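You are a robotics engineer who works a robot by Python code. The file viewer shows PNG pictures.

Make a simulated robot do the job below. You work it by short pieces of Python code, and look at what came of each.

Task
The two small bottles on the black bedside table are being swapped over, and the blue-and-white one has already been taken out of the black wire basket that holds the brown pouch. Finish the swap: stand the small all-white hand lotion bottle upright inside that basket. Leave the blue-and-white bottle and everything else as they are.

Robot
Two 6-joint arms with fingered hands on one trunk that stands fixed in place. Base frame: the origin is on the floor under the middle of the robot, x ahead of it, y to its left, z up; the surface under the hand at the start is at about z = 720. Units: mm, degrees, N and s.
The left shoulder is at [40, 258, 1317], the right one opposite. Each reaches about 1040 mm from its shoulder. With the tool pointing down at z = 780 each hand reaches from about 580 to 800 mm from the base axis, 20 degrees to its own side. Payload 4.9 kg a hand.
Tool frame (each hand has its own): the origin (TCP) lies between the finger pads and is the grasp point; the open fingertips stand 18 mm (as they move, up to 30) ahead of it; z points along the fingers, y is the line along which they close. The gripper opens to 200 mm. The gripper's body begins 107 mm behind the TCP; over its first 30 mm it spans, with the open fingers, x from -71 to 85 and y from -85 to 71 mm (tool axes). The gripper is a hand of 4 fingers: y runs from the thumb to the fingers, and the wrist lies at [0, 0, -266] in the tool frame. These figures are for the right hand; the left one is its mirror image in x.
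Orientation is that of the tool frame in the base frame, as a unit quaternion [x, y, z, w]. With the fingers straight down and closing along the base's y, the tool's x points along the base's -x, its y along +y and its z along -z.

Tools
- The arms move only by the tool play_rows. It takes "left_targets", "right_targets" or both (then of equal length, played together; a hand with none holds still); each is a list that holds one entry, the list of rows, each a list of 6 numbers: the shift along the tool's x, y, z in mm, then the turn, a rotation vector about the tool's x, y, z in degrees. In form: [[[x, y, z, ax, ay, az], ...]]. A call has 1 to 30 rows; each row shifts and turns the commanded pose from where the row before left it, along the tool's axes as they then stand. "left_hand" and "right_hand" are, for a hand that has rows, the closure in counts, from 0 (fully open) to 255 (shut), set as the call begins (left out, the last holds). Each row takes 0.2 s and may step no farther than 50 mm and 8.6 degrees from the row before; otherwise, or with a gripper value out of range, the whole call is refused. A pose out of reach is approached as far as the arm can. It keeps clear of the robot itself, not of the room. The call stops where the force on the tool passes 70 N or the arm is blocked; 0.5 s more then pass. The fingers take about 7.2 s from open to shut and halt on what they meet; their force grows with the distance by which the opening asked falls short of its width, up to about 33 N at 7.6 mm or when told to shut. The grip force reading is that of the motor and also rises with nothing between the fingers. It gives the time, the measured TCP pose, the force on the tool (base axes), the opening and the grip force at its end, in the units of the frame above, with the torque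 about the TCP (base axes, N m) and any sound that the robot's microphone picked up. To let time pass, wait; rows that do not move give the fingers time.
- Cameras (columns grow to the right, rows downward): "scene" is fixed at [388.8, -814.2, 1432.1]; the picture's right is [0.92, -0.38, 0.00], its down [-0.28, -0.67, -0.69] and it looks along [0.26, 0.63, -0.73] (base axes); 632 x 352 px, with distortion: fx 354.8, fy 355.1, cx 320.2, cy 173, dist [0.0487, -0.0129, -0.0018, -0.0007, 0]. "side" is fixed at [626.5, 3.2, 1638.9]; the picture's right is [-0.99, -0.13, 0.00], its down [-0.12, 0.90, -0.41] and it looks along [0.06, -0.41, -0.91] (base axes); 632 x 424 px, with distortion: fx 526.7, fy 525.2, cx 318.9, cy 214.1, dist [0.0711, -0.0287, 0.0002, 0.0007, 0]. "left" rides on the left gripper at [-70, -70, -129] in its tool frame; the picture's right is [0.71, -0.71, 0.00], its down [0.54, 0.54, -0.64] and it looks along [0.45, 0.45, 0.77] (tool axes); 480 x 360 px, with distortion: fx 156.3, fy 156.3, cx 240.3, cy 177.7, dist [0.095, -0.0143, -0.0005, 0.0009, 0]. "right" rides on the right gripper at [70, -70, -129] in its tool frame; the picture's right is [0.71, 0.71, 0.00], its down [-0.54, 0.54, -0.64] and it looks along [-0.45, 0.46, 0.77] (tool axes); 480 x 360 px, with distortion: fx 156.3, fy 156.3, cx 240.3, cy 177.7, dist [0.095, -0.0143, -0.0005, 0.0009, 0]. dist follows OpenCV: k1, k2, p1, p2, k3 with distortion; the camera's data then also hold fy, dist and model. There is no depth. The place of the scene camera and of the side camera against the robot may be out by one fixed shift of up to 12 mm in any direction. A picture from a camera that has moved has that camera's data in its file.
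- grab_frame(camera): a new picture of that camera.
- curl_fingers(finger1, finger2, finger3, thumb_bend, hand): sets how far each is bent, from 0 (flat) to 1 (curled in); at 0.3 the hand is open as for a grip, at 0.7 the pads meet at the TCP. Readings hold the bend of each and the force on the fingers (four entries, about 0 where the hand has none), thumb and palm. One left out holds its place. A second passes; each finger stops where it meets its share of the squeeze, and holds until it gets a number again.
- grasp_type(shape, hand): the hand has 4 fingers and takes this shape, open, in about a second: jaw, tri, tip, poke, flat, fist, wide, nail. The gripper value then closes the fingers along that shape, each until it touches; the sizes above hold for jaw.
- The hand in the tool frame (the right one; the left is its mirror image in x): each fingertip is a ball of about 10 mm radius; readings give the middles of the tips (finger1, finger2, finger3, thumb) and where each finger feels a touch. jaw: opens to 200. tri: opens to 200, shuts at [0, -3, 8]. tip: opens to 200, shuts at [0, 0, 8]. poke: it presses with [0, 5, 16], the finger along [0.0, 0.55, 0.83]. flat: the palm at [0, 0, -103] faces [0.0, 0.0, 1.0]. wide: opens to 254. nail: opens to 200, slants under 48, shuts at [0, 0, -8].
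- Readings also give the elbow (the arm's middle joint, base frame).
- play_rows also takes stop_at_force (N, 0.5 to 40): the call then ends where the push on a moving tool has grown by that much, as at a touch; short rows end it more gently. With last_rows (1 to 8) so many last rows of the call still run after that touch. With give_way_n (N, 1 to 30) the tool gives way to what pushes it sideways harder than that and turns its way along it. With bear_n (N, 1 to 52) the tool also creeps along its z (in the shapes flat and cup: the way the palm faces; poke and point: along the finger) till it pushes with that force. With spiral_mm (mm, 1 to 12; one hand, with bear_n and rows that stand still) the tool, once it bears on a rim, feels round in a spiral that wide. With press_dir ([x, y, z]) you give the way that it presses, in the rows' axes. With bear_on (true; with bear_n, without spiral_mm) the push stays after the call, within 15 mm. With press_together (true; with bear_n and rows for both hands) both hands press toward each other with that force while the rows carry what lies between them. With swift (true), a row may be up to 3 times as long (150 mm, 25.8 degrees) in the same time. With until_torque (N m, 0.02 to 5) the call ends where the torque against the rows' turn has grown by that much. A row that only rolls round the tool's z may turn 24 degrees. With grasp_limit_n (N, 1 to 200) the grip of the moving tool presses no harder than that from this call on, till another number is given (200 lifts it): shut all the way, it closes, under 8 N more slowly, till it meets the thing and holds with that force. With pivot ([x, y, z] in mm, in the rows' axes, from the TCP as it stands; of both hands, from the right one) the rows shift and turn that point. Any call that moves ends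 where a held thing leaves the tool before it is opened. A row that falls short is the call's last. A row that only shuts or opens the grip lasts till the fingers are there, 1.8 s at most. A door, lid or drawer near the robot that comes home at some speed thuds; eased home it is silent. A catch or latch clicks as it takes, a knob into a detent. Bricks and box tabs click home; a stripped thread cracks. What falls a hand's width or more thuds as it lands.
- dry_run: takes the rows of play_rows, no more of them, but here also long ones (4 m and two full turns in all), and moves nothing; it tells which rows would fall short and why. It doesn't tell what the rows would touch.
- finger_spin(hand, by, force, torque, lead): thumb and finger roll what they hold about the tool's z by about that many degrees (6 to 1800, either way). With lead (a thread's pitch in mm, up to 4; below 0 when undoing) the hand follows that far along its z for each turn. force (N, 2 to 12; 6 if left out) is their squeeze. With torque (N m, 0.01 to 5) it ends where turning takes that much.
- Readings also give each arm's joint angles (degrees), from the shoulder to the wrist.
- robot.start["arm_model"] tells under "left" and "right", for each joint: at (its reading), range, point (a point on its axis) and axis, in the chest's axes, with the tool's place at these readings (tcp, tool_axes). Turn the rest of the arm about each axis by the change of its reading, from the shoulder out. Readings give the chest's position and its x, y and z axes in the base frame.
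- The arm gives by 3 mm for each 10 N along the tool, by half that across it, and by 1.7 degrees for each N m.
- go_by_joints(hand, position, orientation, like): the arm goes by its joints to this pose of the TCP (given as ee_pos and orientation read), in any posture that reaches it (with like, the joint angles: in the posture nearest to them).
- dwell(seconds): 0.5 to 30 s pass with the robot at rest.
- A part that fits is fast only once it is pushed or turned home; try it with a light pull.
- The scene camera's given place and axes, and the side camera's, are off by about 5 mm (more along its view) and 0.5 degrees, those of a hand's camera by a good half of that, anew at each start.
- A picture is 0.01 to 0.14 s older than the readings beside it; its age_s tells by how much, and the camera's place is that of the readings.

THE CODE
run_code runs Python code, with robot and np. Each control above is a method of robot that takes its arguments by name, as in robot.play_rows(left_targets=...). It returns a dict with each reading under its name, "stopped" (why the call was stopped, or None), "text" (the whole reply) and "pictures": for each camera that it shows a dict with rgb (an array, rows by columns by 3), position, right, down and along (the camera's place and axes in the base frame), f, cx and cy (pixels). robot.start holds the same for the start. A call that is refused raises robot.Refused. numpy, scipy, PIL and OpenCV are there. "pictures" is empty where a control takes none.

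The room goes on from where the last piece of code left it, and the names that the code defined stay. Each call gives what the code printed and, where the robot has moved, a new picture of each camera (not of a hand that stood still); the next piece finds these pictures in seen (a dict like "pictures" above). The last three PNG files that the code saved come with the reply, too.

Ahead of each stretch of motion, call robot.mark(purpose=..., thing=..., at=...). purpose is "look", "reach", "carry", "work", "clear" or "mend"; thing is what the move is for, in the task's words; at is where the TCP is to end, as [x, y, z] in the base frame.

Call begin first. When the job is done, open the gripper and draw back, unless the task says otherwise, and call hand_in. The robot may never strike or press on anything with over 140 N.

Request:
begin()

```text
The code runs in /workdir/runs/start0.
time: 0.0
left_ee_pos: [737.2, 32.8, 969.6]
left_orientation: [0.21, 0.978, 0.001, 0.0]
left_ft_force: [0.4, 0.0, -0.1]
left_wrist_torque: [-0.01, -0.01, 0.04]
left_finger_gap: 199.9
left_grasp_force: 0.0
left_shape: jaw
left_bend: [0.3, 0.3, 0.3, 0.3]
left_finger forces: [0.1, 0.0, 0.0, 0.1, 0.0, 0.0]
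left_fingertips: [[-110.3, 0.6, 8.5], [-0.1, 110.2, 7.9], [110.1, -0.6, 7.4], [0.2, -110.5, 8.3]]
left_joint angles: [58.6, -19.5, 0.0, 45.5, 38.7, -133.2, 128.8]
left_elbow: [354.3, 135.2, 1160.8]
right_ee_pos: [496.3, -562.9, 1003.7]
right_orientation: [0.21, 0.978, 0.0, 0.0]
right_ft_force: [0.6, 0.5, 0.0]
right_wrist_torque: [0.0, 0.0, 0.0]
right_finger_gap: 199.9
right_grasp_force: 0.0
right_shape: jaw
right_bend: [0.3, 0.3, 0.3, 0.3]
right_finger forces: [0.0, 0.0, 0.1, 0.0, 0.1, 0.0]
right_fingertips: [[109.1, -0.3, 8.2], [0.4, 109.3, 8.5], [-108.4, 0.3, 7.5], [-0.4, -110.4, 7.4]]
right_joint angles: [-25.8, 117.0, 0.0, 99.0, -86.9, 71.0, 103.8]
right_elbow: [142.5, -589.8, 1454.5]
chest position: [0.1, -1.0, 1317.0]
chest axes: [[1.0, 0.0, 0.0], [0.0, 1.0, 0.0], [0.0, 0.0, 1.0]]
at 0 s; pictures: scene, right, left, side
```

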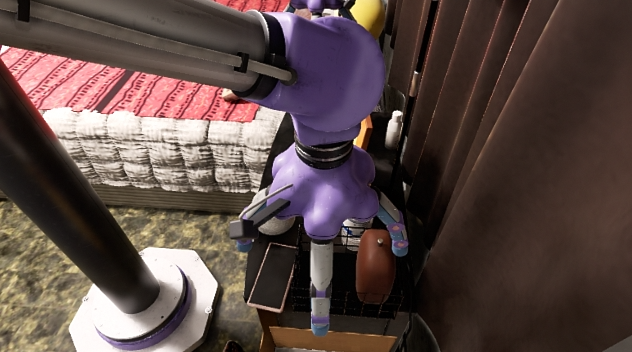

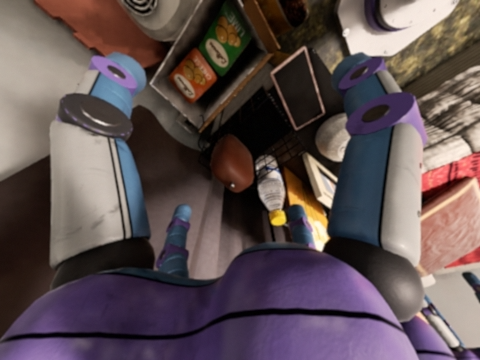

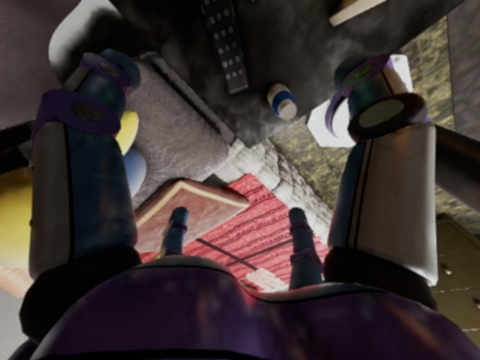

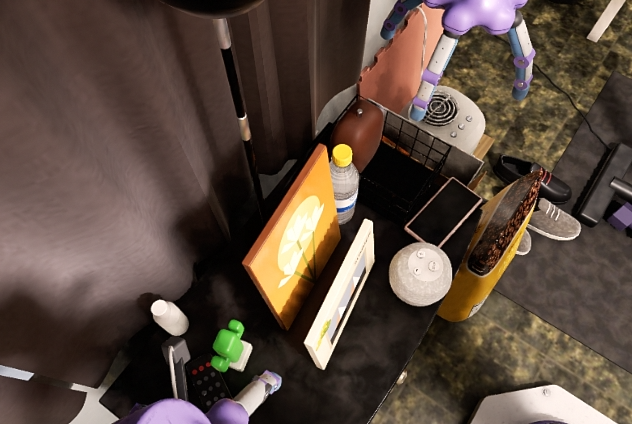

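```python
from PIL import Image
import cv2
print(robot.start.keys())
P=robot.start['pictures']
for k,v in P.items():
    print(k,{a:(b if a!='rgb' else b.shape) for a,b in v.items()})
print(robot.start['arm_model'])
def up(p,name,box=None,s=3,gamma=1.0):
    im=p['rgb'] if isinstance(p,dict) else p
    im=(255*(im/255.)**gamma).astype(np.uint8)
    im=Image.fromarray(im)
    if box: im=im.crop(box)
    im=im.resize((im.width*s,im.height*s),Image.BICUBIC); im.save(name)
up(P['side'],'a.png',s=3,gamma=0.6)
up(P['scene'],'b.png',s=3,gamma=0.6)
up(P['right'],'c.png',s=3,gamma=0.6)
```

```text
dict_keys(['stopped', 'text', 'time', 'left_ee_pos', 'left_orientation', 'left_ft_force', 'left_wrist_torque', 'left_finger_gap', 'left_grasp_force', 'left_shape', 'left_bend', 'left_finger forces', 'left_fingertips', 'left_joint angles', 'left_elbow', 'right_ee_pos', 'right_orientation', 'right_ft_force', 'right_wrist_torque', 'right_finger_gap', 'right_grasp_force', 'right_shape', 'right_bend', 'right_finger forces', 'right_fingertips', 'right_joint angles', 'right_elbow', 'chest position', 'chest axes', 'pictures', 'arm_model'])
scene {'position': array([ 388.8, -814.2, 1432.1]), 'right': array([ 0.9231, -0.3846,  0.    ]), 'down': array([-0.2792, -0.6701, -0.6878]), 'along': array([ 0.2645,  0.6349, -0.7259]), 'f': 354.8, 'cx': 320.2, 'cy': 173.0, 'fy': 355.1, 'dist': array([ 0.0487, -0.0129, -0.0018, -0.0007,  0.    ]), 'model': 'radial', 'age_s': 0.071, 'rgb': (352, 632, 3)}
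right {'position': array([ 405.1, -598.8, 1133.3]), 'right': array([-3.547e-01,  9.350e-01, -1.000e-04]), 'down': array([0.716 , 0.2716, 0.6431]), 'along': array([ 0.6012,  0.2279, -0.7658]), 'f': 156.3, 'cx': 240.3, 'cy': 177.7, 'fy': 156.3, 'dist': array([ 0.095 , -0.0143, -0.0005,  0.0009,  0.    ]), 'model': 'radial', 'age_s': 0.075, 'rgb': (360, 480, 3)}
left {'position': array([ 769.8,  -60.6, 1098.5]), 'right': array([-0.9352, -0.3542, -0.0021]), 'down': array([-0.2728,  0.7164,  0.6423]), 'along': array([-0.2259,  0.6012, -0.7665]), 'f': 156.3, 'cx': 240.3, 'cy': 177.7, 'fy': 156.3, 'dist': array([ 0.095 , -0.0143, -0.0005,  0.0009,  0.    ]), 'model': 'radial', 'age_s': 0.074, 'rgb': (360, 480, 3)}
side {'position': array([ 626.5,    3.2, 1638.9]), 'right': array([-0.9909, -0.1343,  0.    ]), 'down': array([-0.1225,  0.904 , -0.4096]), 'along': array([ 0.055 , -0.4059, -0.9123]), 'f': 526.7, 'cx': 318.9, 'cy': 214.1, 'fy': 525.2, 'dist': array([ 0.0711, -0.0287,  0.0002,  0.0007,  0.    ]), 'model': 'radial', 'age_s': 0.065, 'rgb': (424, 632, 3)}
{'left': {'at': [58.63, -19.51, 0.0, 45.47, 38.65, -133.21, 128.84], 'range': [[-66.0, 170.0], [-23.0, 147.0], [0.0, 0.0], [2.0, 144.0], [-164.0, 164.0], [-164.0, 164.0], [-172.0, 172.0]], 'point': [[40.0, 181.6, 0.0], [40.0, 258.1, 0.0], [130.1, 220.7, -54.9], [357.4, 133.5, -155.1], [483.3, 95.9, -152.5], [736.4, 32.5, -80.9], [736.5, 32.6, -135.9]], 'axis': [[0.0, -1.0, 0.0], [0.5205, 0.0, 0.8538], [0.0, 0.0, 0.0], [-0.2851, -0.9426, 0.1738], [-0.9355, 0.2342, -0.2646], [-0.7736, -0.3915, 0.4983], [-0.0018, -0.0013, 1.0]], 'slides': [False, False, False, False, False, False, False], 'tcp': [736.9, 32.9, -346.7], 'tool_axes': [[-0.9112, 0.4119, -0.0011], [0.4119, 0.9112, 0.0019], [0.0018, 0.0013, -1.0]]}, 'right': {'at':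 [-25.81, 117.0, 0.0, 98.96, -86.92, 71.05, 103.77], 'range': [[-66.0, 170.0], [-23.0, 147.0], [0.0, 0.0], [2.0, 144.0], [-164.0, 164.0], [-164.0, 164.0], [-172.0, 172.0]], 'point': [[40.0, -181.7, 0.0], [40.0, -258.1, 0.0], [62.1, -357.9, 45.7], [143.3, -590.6, 138.2], [263.5, -601.8, 86.4], [495.8, -564.3, -47.2], [495.8, -564.3, -102.2]], 'axis': [[0.0, -1.0, 0.0], [-0.9002, 0.0, 0.4354], [0.0, 0.0, 0.0], [0.3879, 0.454, 0.8021], [0.8585, 0.1387, -0.4937], [0.1574, 0.8515, -0.5001], [0.0, 0.0001, -1.0]], 'slides': [False, False, False, False, False, False, False], 'tcp': [495.8, -564.2, -312.9], 'tool_axes': [[-0.9118, 0.4107, 0.0001], [0.4107, 0.9118, 0.0001], [0.0, 0.0001, -1.0]]}}
at 0 s; pictures: a.png, b.png, c.png
```

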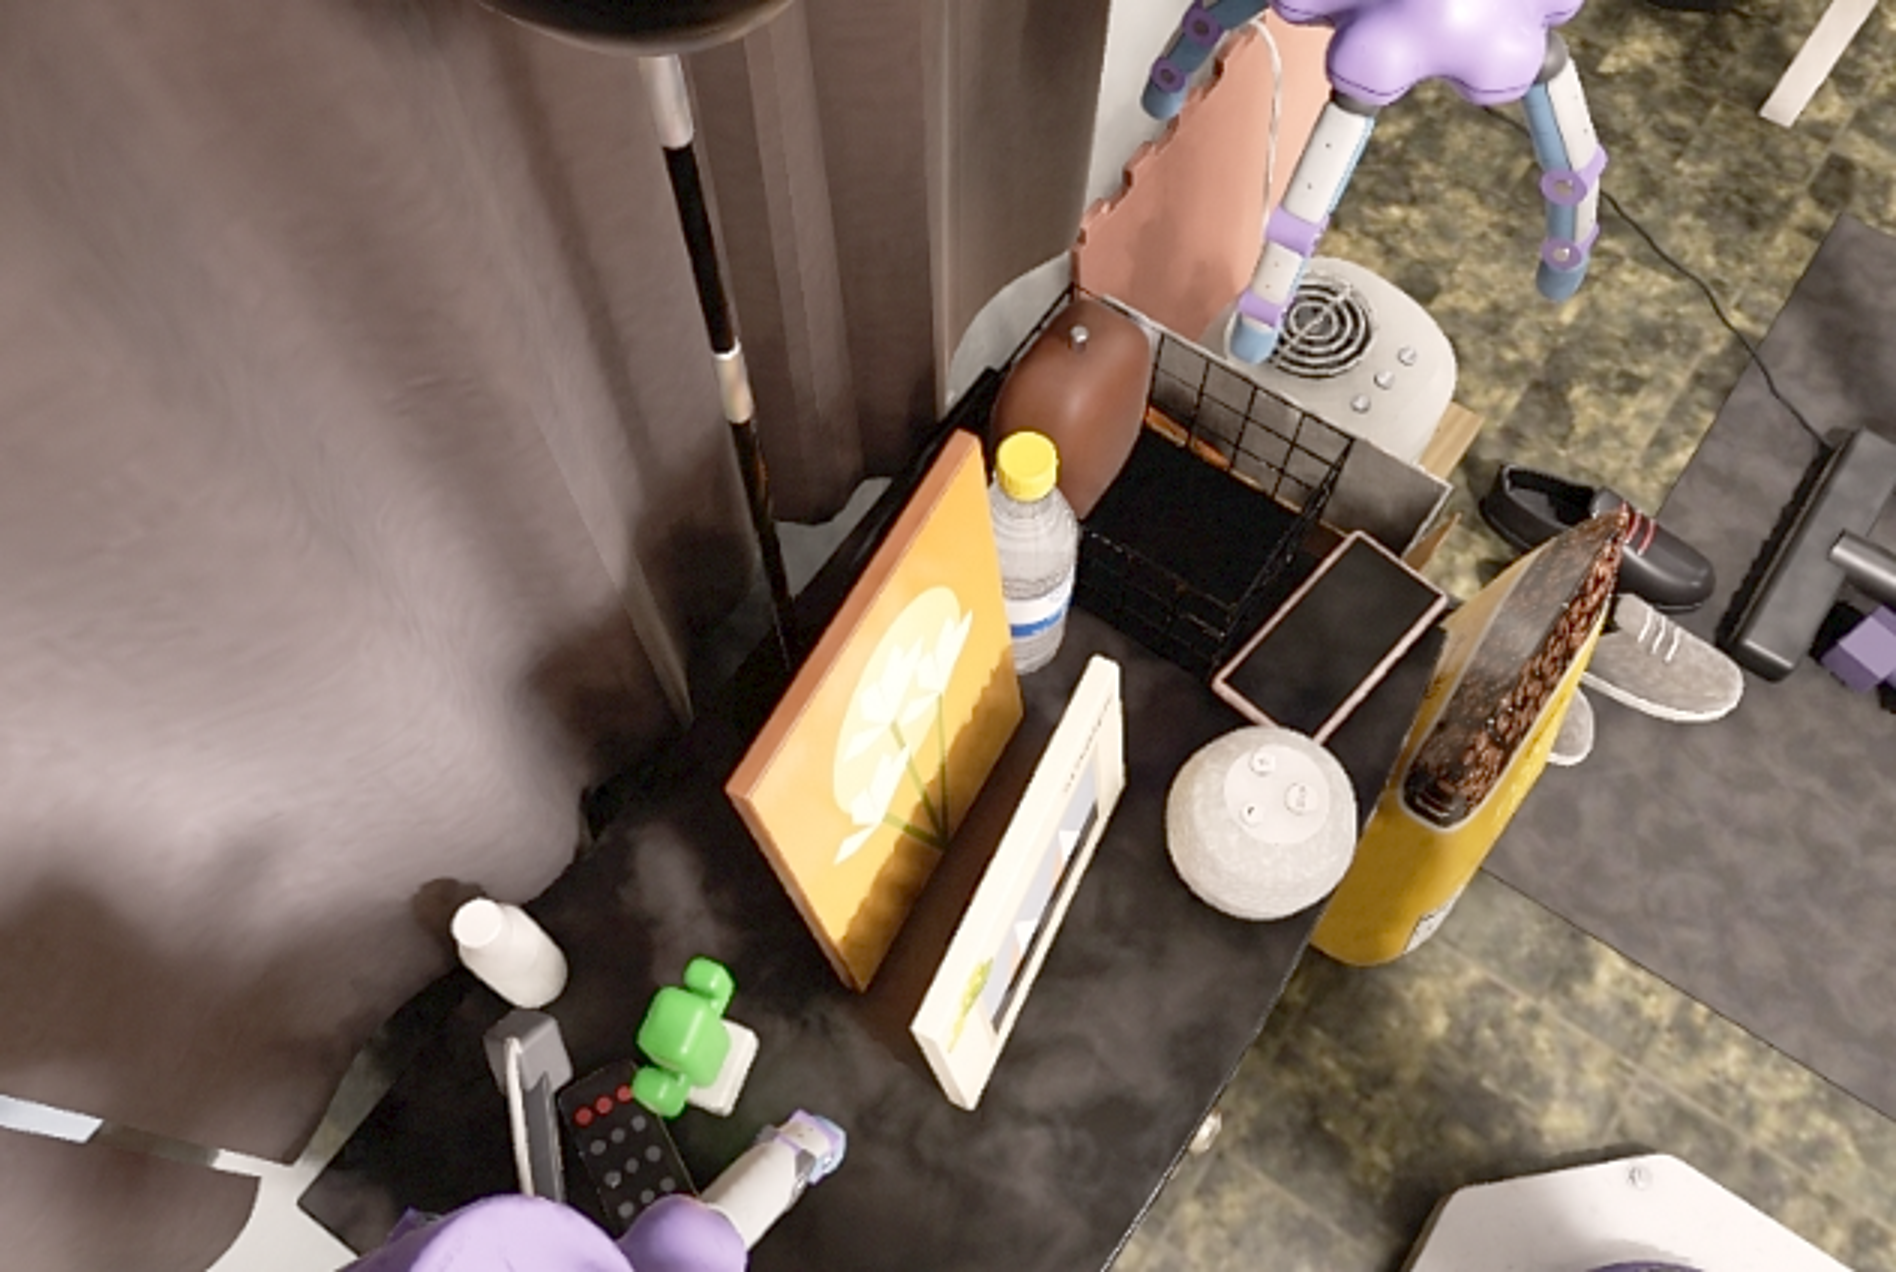

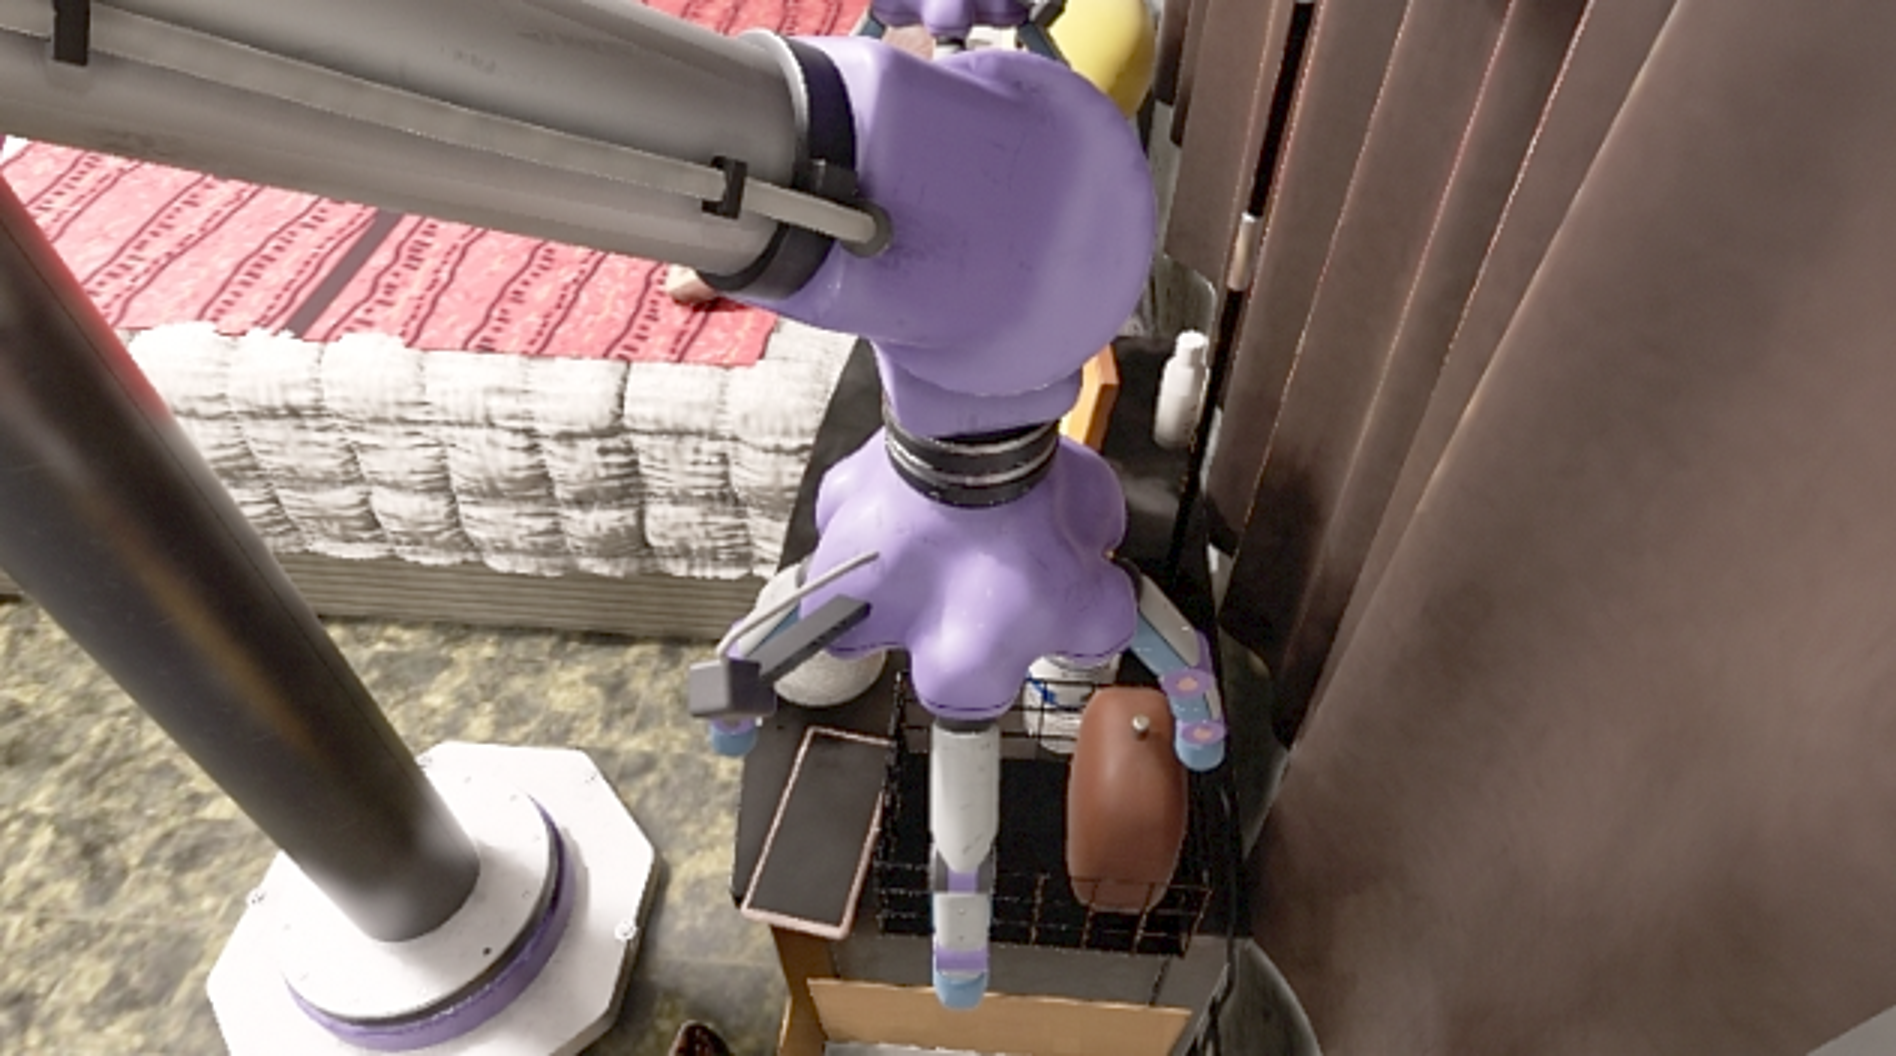

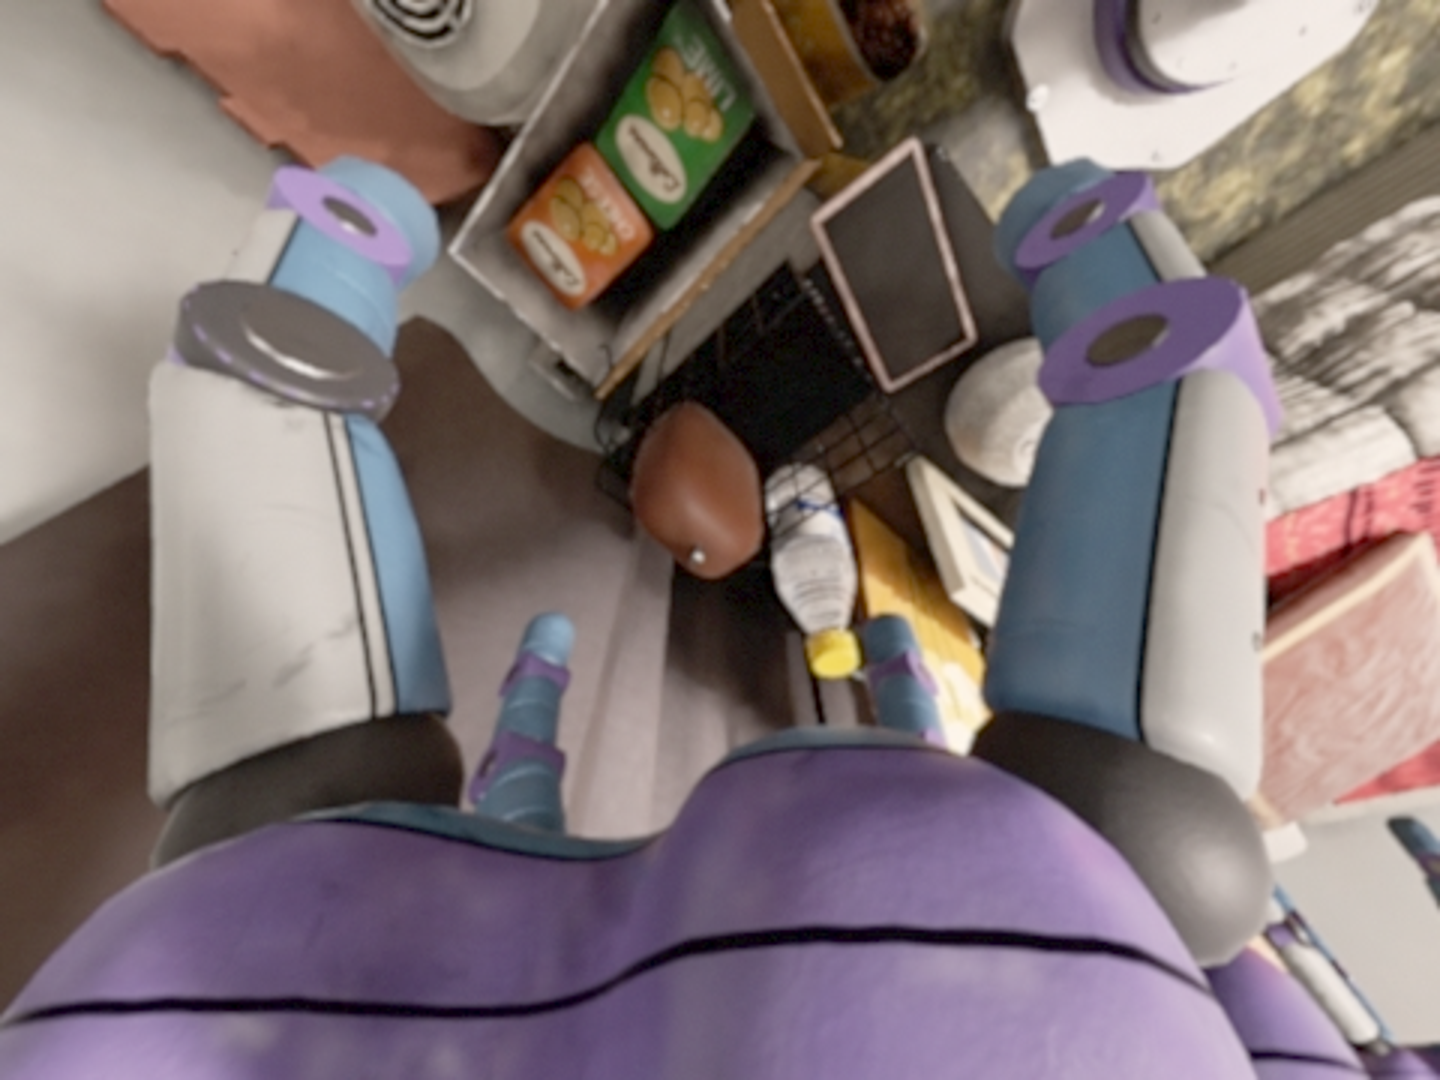

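```python
from PIL import ImageDraw
def ray(p,u,v):
    K=np.array([[p['f'],0,p['cx']],[0,p.get('fy',p['f']),p['cy']],[0,0,1]])
    x,y=cv2.undistortPointsIter(np.array([[[u,v]]],float),K,np.array(p['dist']),None,None,(3,100,1e-9))[0,0]
    d=x*p['right']+y*p['down']+p['along']
    return np.array(p['position'],float),d/np.linalg.norm(d)
def atz(p,u,v,z):
    o,d=ray(p,u,v); return o+d*(z-o[2])/d[2]
def tri(*obs):
    A=np.zeros((3,3));b=np.zeros(3);rs=[ray(*o) for o in obs]
    for o,d in rs:
        M=np.eye(3)-np.outer(d,d);A+=M;b+=M@o
    X=np.linalg.solve(A,b)
    return X.round(1),[round(float(np.linalg.norm(np.cross(X-o,d))),1) for o,d in rs]
def proj(p,X):
    X=np.atleast_2d(np.array(X,float))-p['position']
    c=np.stack([X@p['right'],X@p['down'],X@p['along']],1)
    K=np.array([[p['f'],0,p['cx']],[0,p.get('fy',p['f']),p['cy']],[0,0,1]])
    return cv2.projectPoints(c,np.zeros(3),np.zeros(3),K,np.array(p['dist']))[0][:,0]
def zoom(p,name,box,s=8,gamma=0.6,step=10,pts=None,lines=None):
    im=(255*(p['rgb']/255.)**gamma).astype(np.uint8)
    im=Image.fromarray(im).crop(box); im=im.resize((im.width*s,im.height*s),Image.BICUBIC)
    d=ImageDraw.Draw(im)
    f=lambda u,v:((u-box[0]+.5)*s,(v-box[1]+.5)*s)
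    for u in range(-(-box[0]//step)*step,box[2],step):
        x=f(u,0)[0]; d.line([x,0,x,8],fill=(0,255,0)); d.text((x+2,8),str(u),fill=(0,255,0))
        for v in range(-(-box[1]//step)*step,box[3],step):
            y=f(0,v)[1]; d.ellipse([x-1,y-1,x+1,y+1],fill=(0,255,0))
    for v in range(-(-box[1]//step)*step,box[3],step):
        y=f(0,v)[1]; d.line([0,y,8,y],fill=(0,255,0)); d.text((10,y-4),str(v),fill=(0,255,0))
    if pts is not None:
        for u,v in proj(p,pts):
            x,y=f(u,v); d.ellipse([x-2,y-2,x+2,y+2],fill=(255,0,0))
    for L in (lines or []):
        d.line([f(*q) for q in proj(p,L)],fill=(255,0,0))
    im.save(name)
zoom(P['side'],'a.png',(130,270,270,424),s=8,gamma=0.9)
zoom(P['scene'],'b.png',(350,80,440,180),s=12,gamma=0.9)
up(P['left'],'c.png',s=3,gamma=0.6)
```

```text
at 0 s; pictures: a.png, b.png, c.png
```

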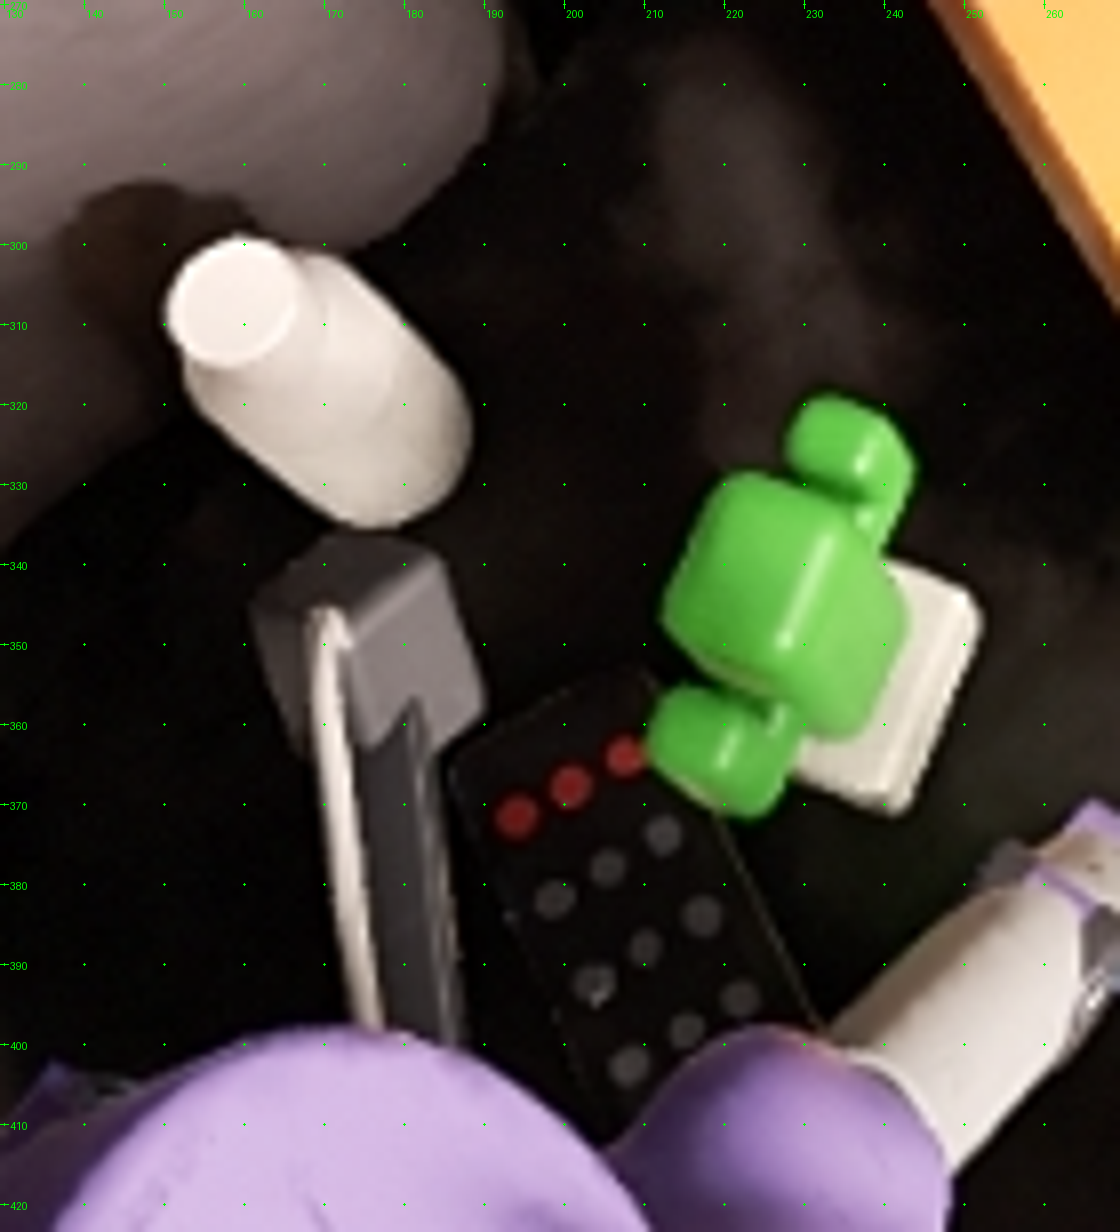

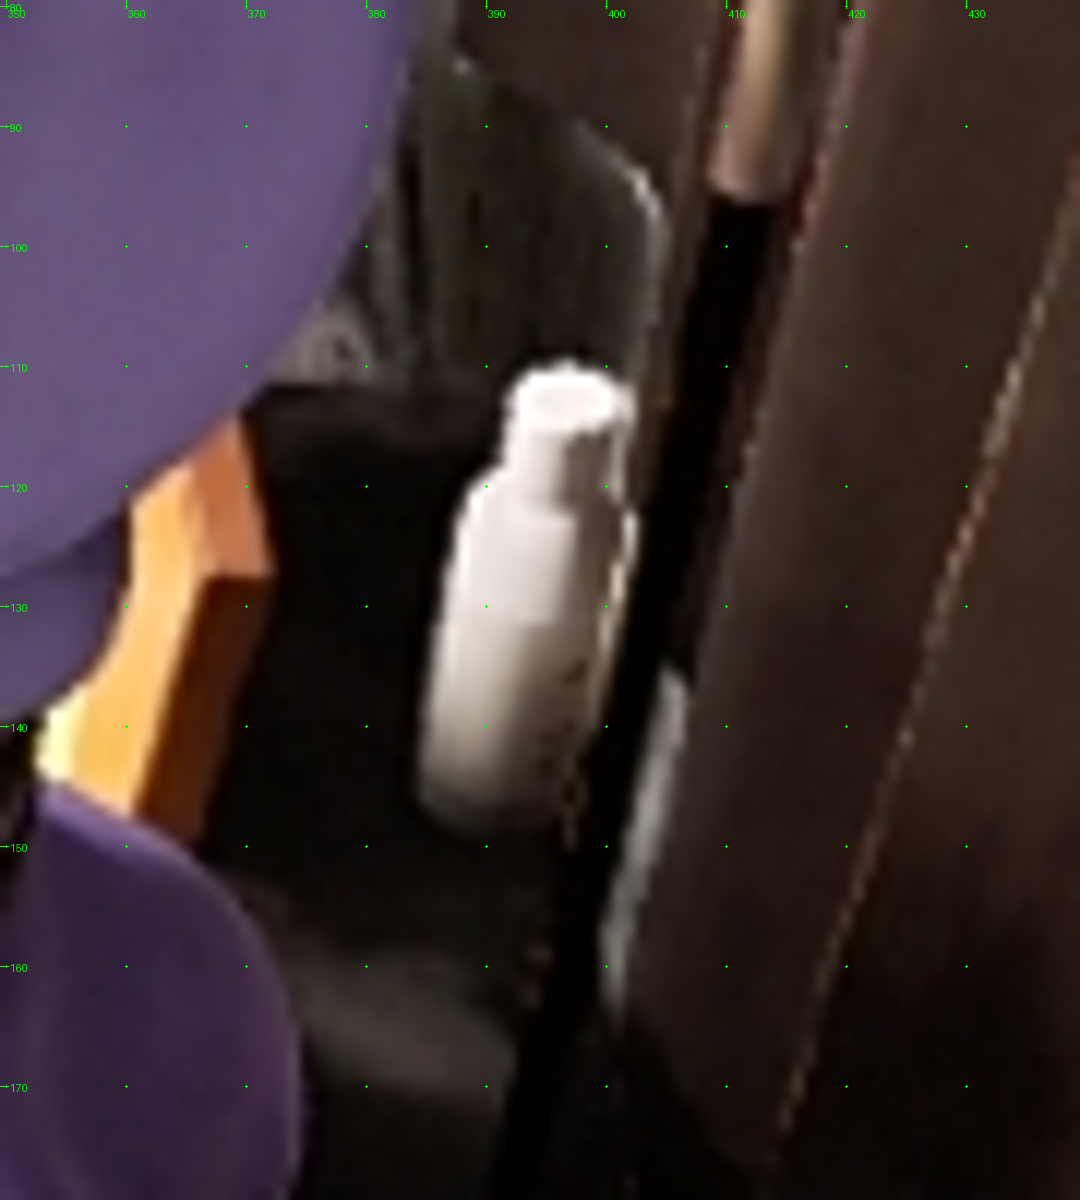

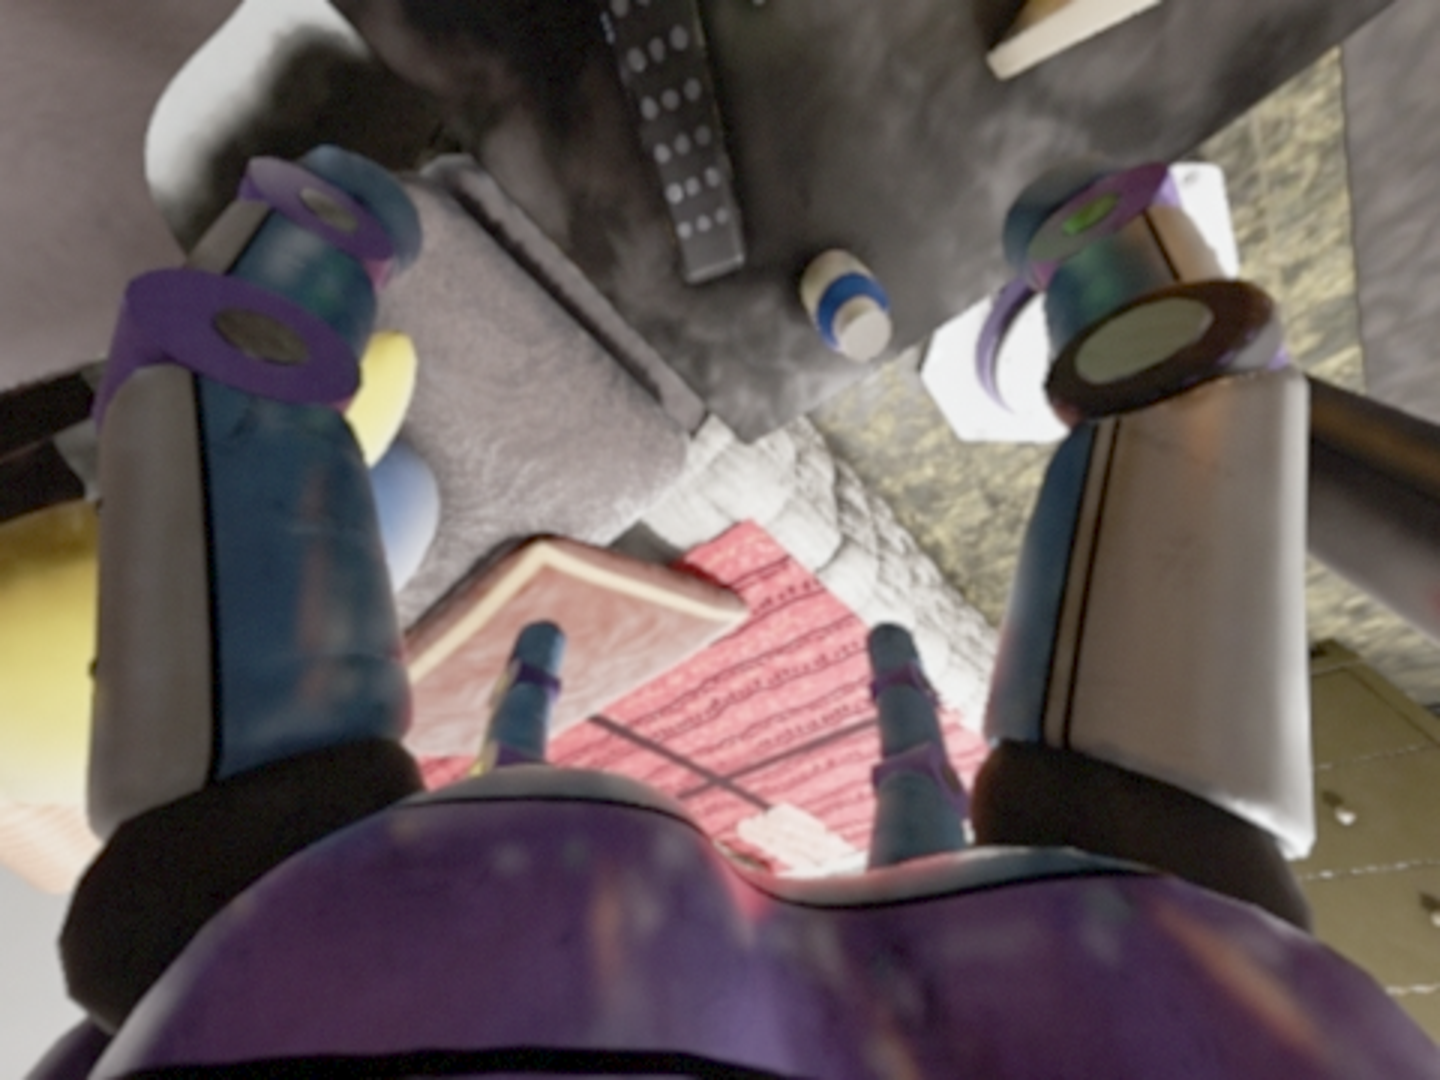

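```python
S,C,Rr,Ll=P['side'],P['scene'],P['right'],P['left']
print('cap',tri((S,158.5,307.2),(C,396.7,112.8)))
print('base',tri((S,176.7,324.0),(C,391,144)), atz(S,176.7,324,720))
print('pouch knob',tri((S,1078/3-.5,335/3-.5),(C,1141/3-.5,724/3-.5),(Rr,697/3-.5,556/3-.5)))
print('yellow cap',tri((S,1026/3-.5,455/3-.5),(Rr,835/3-.5,660/3-.5)))
print('phone c1',tri((S,1358/3-.5,533/3-.5),(C,843/3-.5,936/3-.5),(Rr,813/3-.5,220/3-.5)))
print('phone c2',tri((S,1447/3-.5,598/3-.5),(C,743/3-.5,913/3-.5),(Rr,915/3-.5,140/3-.5)))
print('canvas top',tri((S,968/3-.5,433/3-.5),(C,369,127.5)))
print('pole joint',tri((S,740/3-.5,420/3-.5),(C,411.3,95.5)),tri((S,728/3-.5,352/3-.5),(C,1252/3-.5,213/3-.5)))
zoom(S,'a.png',(310,80,490,250),s=7,gamma=0.45)
zoom(C,'b.png',(270,200,430,335),s=8,gamma=0.45)
zoom(Rr,'c.png',(185,70,335,230),s=8,gamma=0.45)
```

```text
cap (array([ 893.3, -163.2,  835.7]), [4.9, 4.9])
base (array([ 894.2, -163. ,  720.1]), [4.3, 4.3]) [ 898.45166779 -164.63386613  720.        ]
pouch knob (array([ 626.7, -533.1,  883.8]), [3.7, 4.2, 1.4])
yellow cap (array([ 647.5, -421.9,  930.6]), [1.8, 1.8])
phone c1 (array([ 430.6, -518.2,  722.6]), [3.2, 4.2, 1.9])
phone c2 (array([ 373.1, -477.4,  723.9]), [3.6, 3.9, 1.3])
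canvas top (array([ 670.9, -378.6, 1015.7]), [3.2, 3.2])
pole joint (array([ 769.7, -354.5, 1043.6]), [2.5, 2.5]) (array([ 768.5, -354.6, 1096. ]), [1.8, 1.8])
at 0 s; pictures: a.png, b.png, c.png
```

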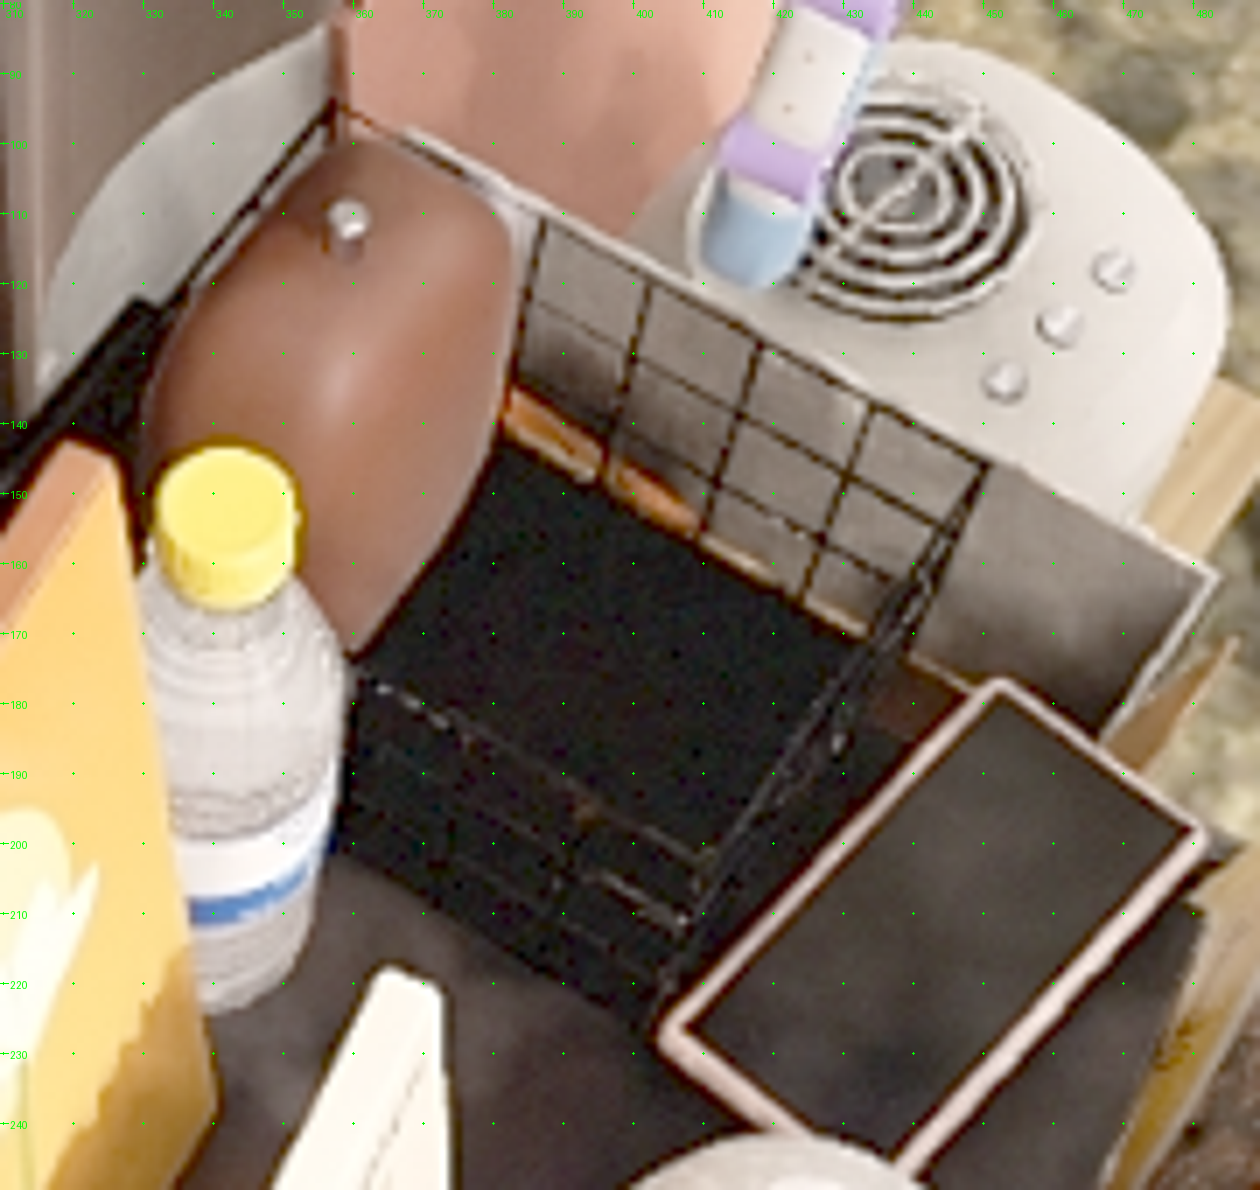

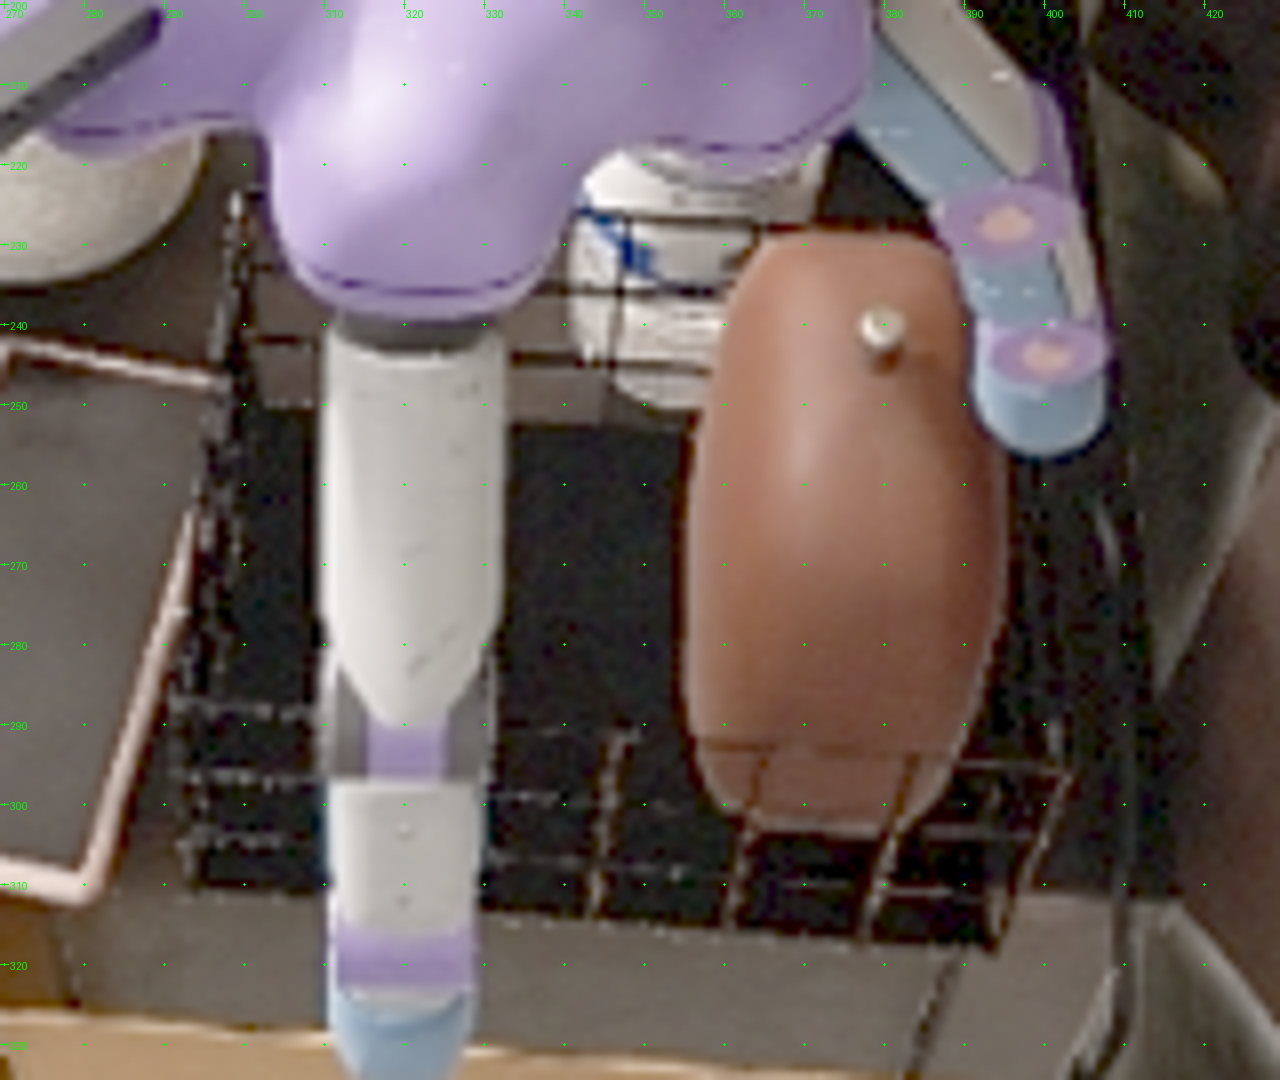

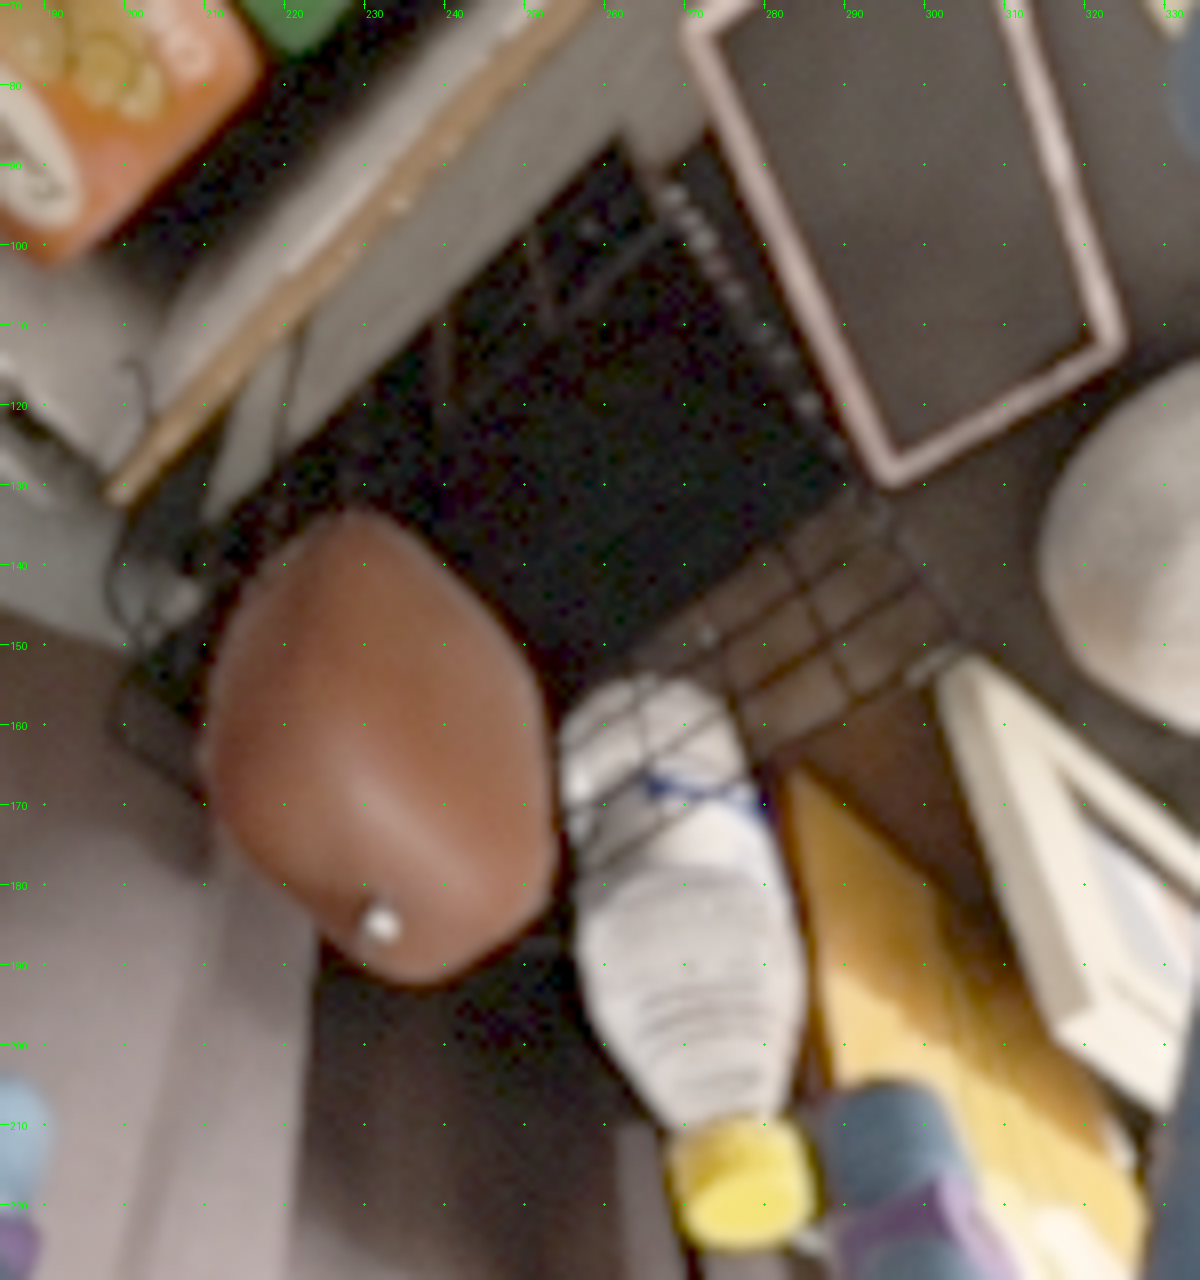

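```python
from scipy.spatial.transform import Rotation as Ro
print('rim near-right(front)',tri((S,451,145.7),(C,290.5,287.5)))
print('rim back-right',tri((S,357.5,94.3),(C,403.5,295.5),(Rr,198.5,160)))
print('rim front-left',tri((S,410.7,202.5),(C,299,223.5),(Rr,305.5,149.5)))
print('floor front-right',tri((C,293,311),(Rr,262,87)), atz(S,438,173,720))
print('floor front-left',tri((S,402,229),(Rr,291,130.5)))
print('floor back-right',atz(C,394,318,720))
for h in ['left','right']:
    R=Ro.from_quat(robot.start[h+'_orientation']); t=np.array(robot.start[h+'_ee_pos'])
    tips=R.apply(robot.start[h+'_fingertips'])+t
    print(h,tips.round(1)); print(proj(S,tips).round(1)); print(proj(C,tips).round(1))
    if h=='right': tr=tips
    else: tl=tips
print('canvas top other',atz(S,728/3,790/3,1015),atz(S,745/3,798/3,1015),atz(S,980/3,440/3,1015),atz(S,958/3,428/3,1015))
print('canvas bottom',atz(S,863/3,990/3,720),atz(S,1023/3,715/3,720))
print('table corner',atz(S,298/3,1205/3,718),atz(S,580/3,850/3,718),atz(S,1105/3,1270/3,718),atz(S,1445/3,630/3,718))
print('cactus',atz(S,242,370,720),atz(S,224,340,820))
print('blue',atz(Ll,835/3,285/3,720))
zoom(S,'a.png',(100,0,400,330),s=4,gamma=0.5,step=20)
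zoom(C,'b.png',(200,0,632,352),s=4,gamma=0.5,step=20,pts=np.vstack([tr,tl]))
zoom(S,'c.png',(360,0,560,140),s=6,gamma=0.7,step=20,pts=np.vstack([tr,tl]))
```

```text
rim near-right(front) (array([ 455.5, -524.5,  822.6]), [3.8, 3.8])
rim back-right (array([ 634.7, -616.1,  821.3]), [2.4, 2.8, 1.8])
rim front-left (array([ 519.3, -400.8,  824.7]), [4.0, 5.5, 1.5])
floor front-right (array([ 453.6, -529.4,  737.6]), [4.4, 4.4]) [ 461.02532548 -525.55850662  720.        ]
floor front-left (array([ 524.2, -401.2,  711.1]), [2.9, 2.9])
floor back-right [ 631.11499169 -613.14707213  720.        ]
left [[838.  -11.9 961.1]
 [782.5 133.3 961.9]
 [636.6  77.5 962.2]
 [691.7 -67.9 961.1]]
[[144.5 413.7]
 [156.4 568.3]
 [300.8 527.2]
 [274.1 381.1]]
[[359.3  47.9]
 [319.8  28.7]
 [278.2  46.5]
 [317.2  69.1]]
right [[ 396.7 -518.4  995.5]
 [ 540.8 -463.1  995.2]
 [ 595.3 -607.1  996.2]
 [ 451.3 -663.7  996.3]]
[[521.1  92.4]
 [420.1 113.3]
 [391.1  32.9]
 [485.1  13.8]]
[[245.4 243.2]
 [323.4 186.9]
 [398.8 246.3]
 [320.  324.3]]
canvas top other [ 749.03663827 -194.9529744  1015.        ] [ 741.40294918 -192.45579852 1015.        ] [ 667.22946635 -376.91292255 1015.        ] [ 678.0922091  -381.93228431 1015.        ]
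canvas bottom [ 705.9354317  -179.40910066  720.        ] [ 634.1868001  -361.75449531  720.        ]
table corner [991.08244243 -26.21017832 718.        ] [ 887.78278891 -240.30846352  718.        ] [553.4899667  -50.16104778 718.        ] [ 375.17183427 -456.82298498  718.        ]
cactus [ 771.14802736 -103.57287792  720.        ] [ 791.39574722 -131.75028206  820.        ]
blue [664.03929096  -8.96364028 720.        ]
at 0 s; pictures: a.png, b.png, c.png
```

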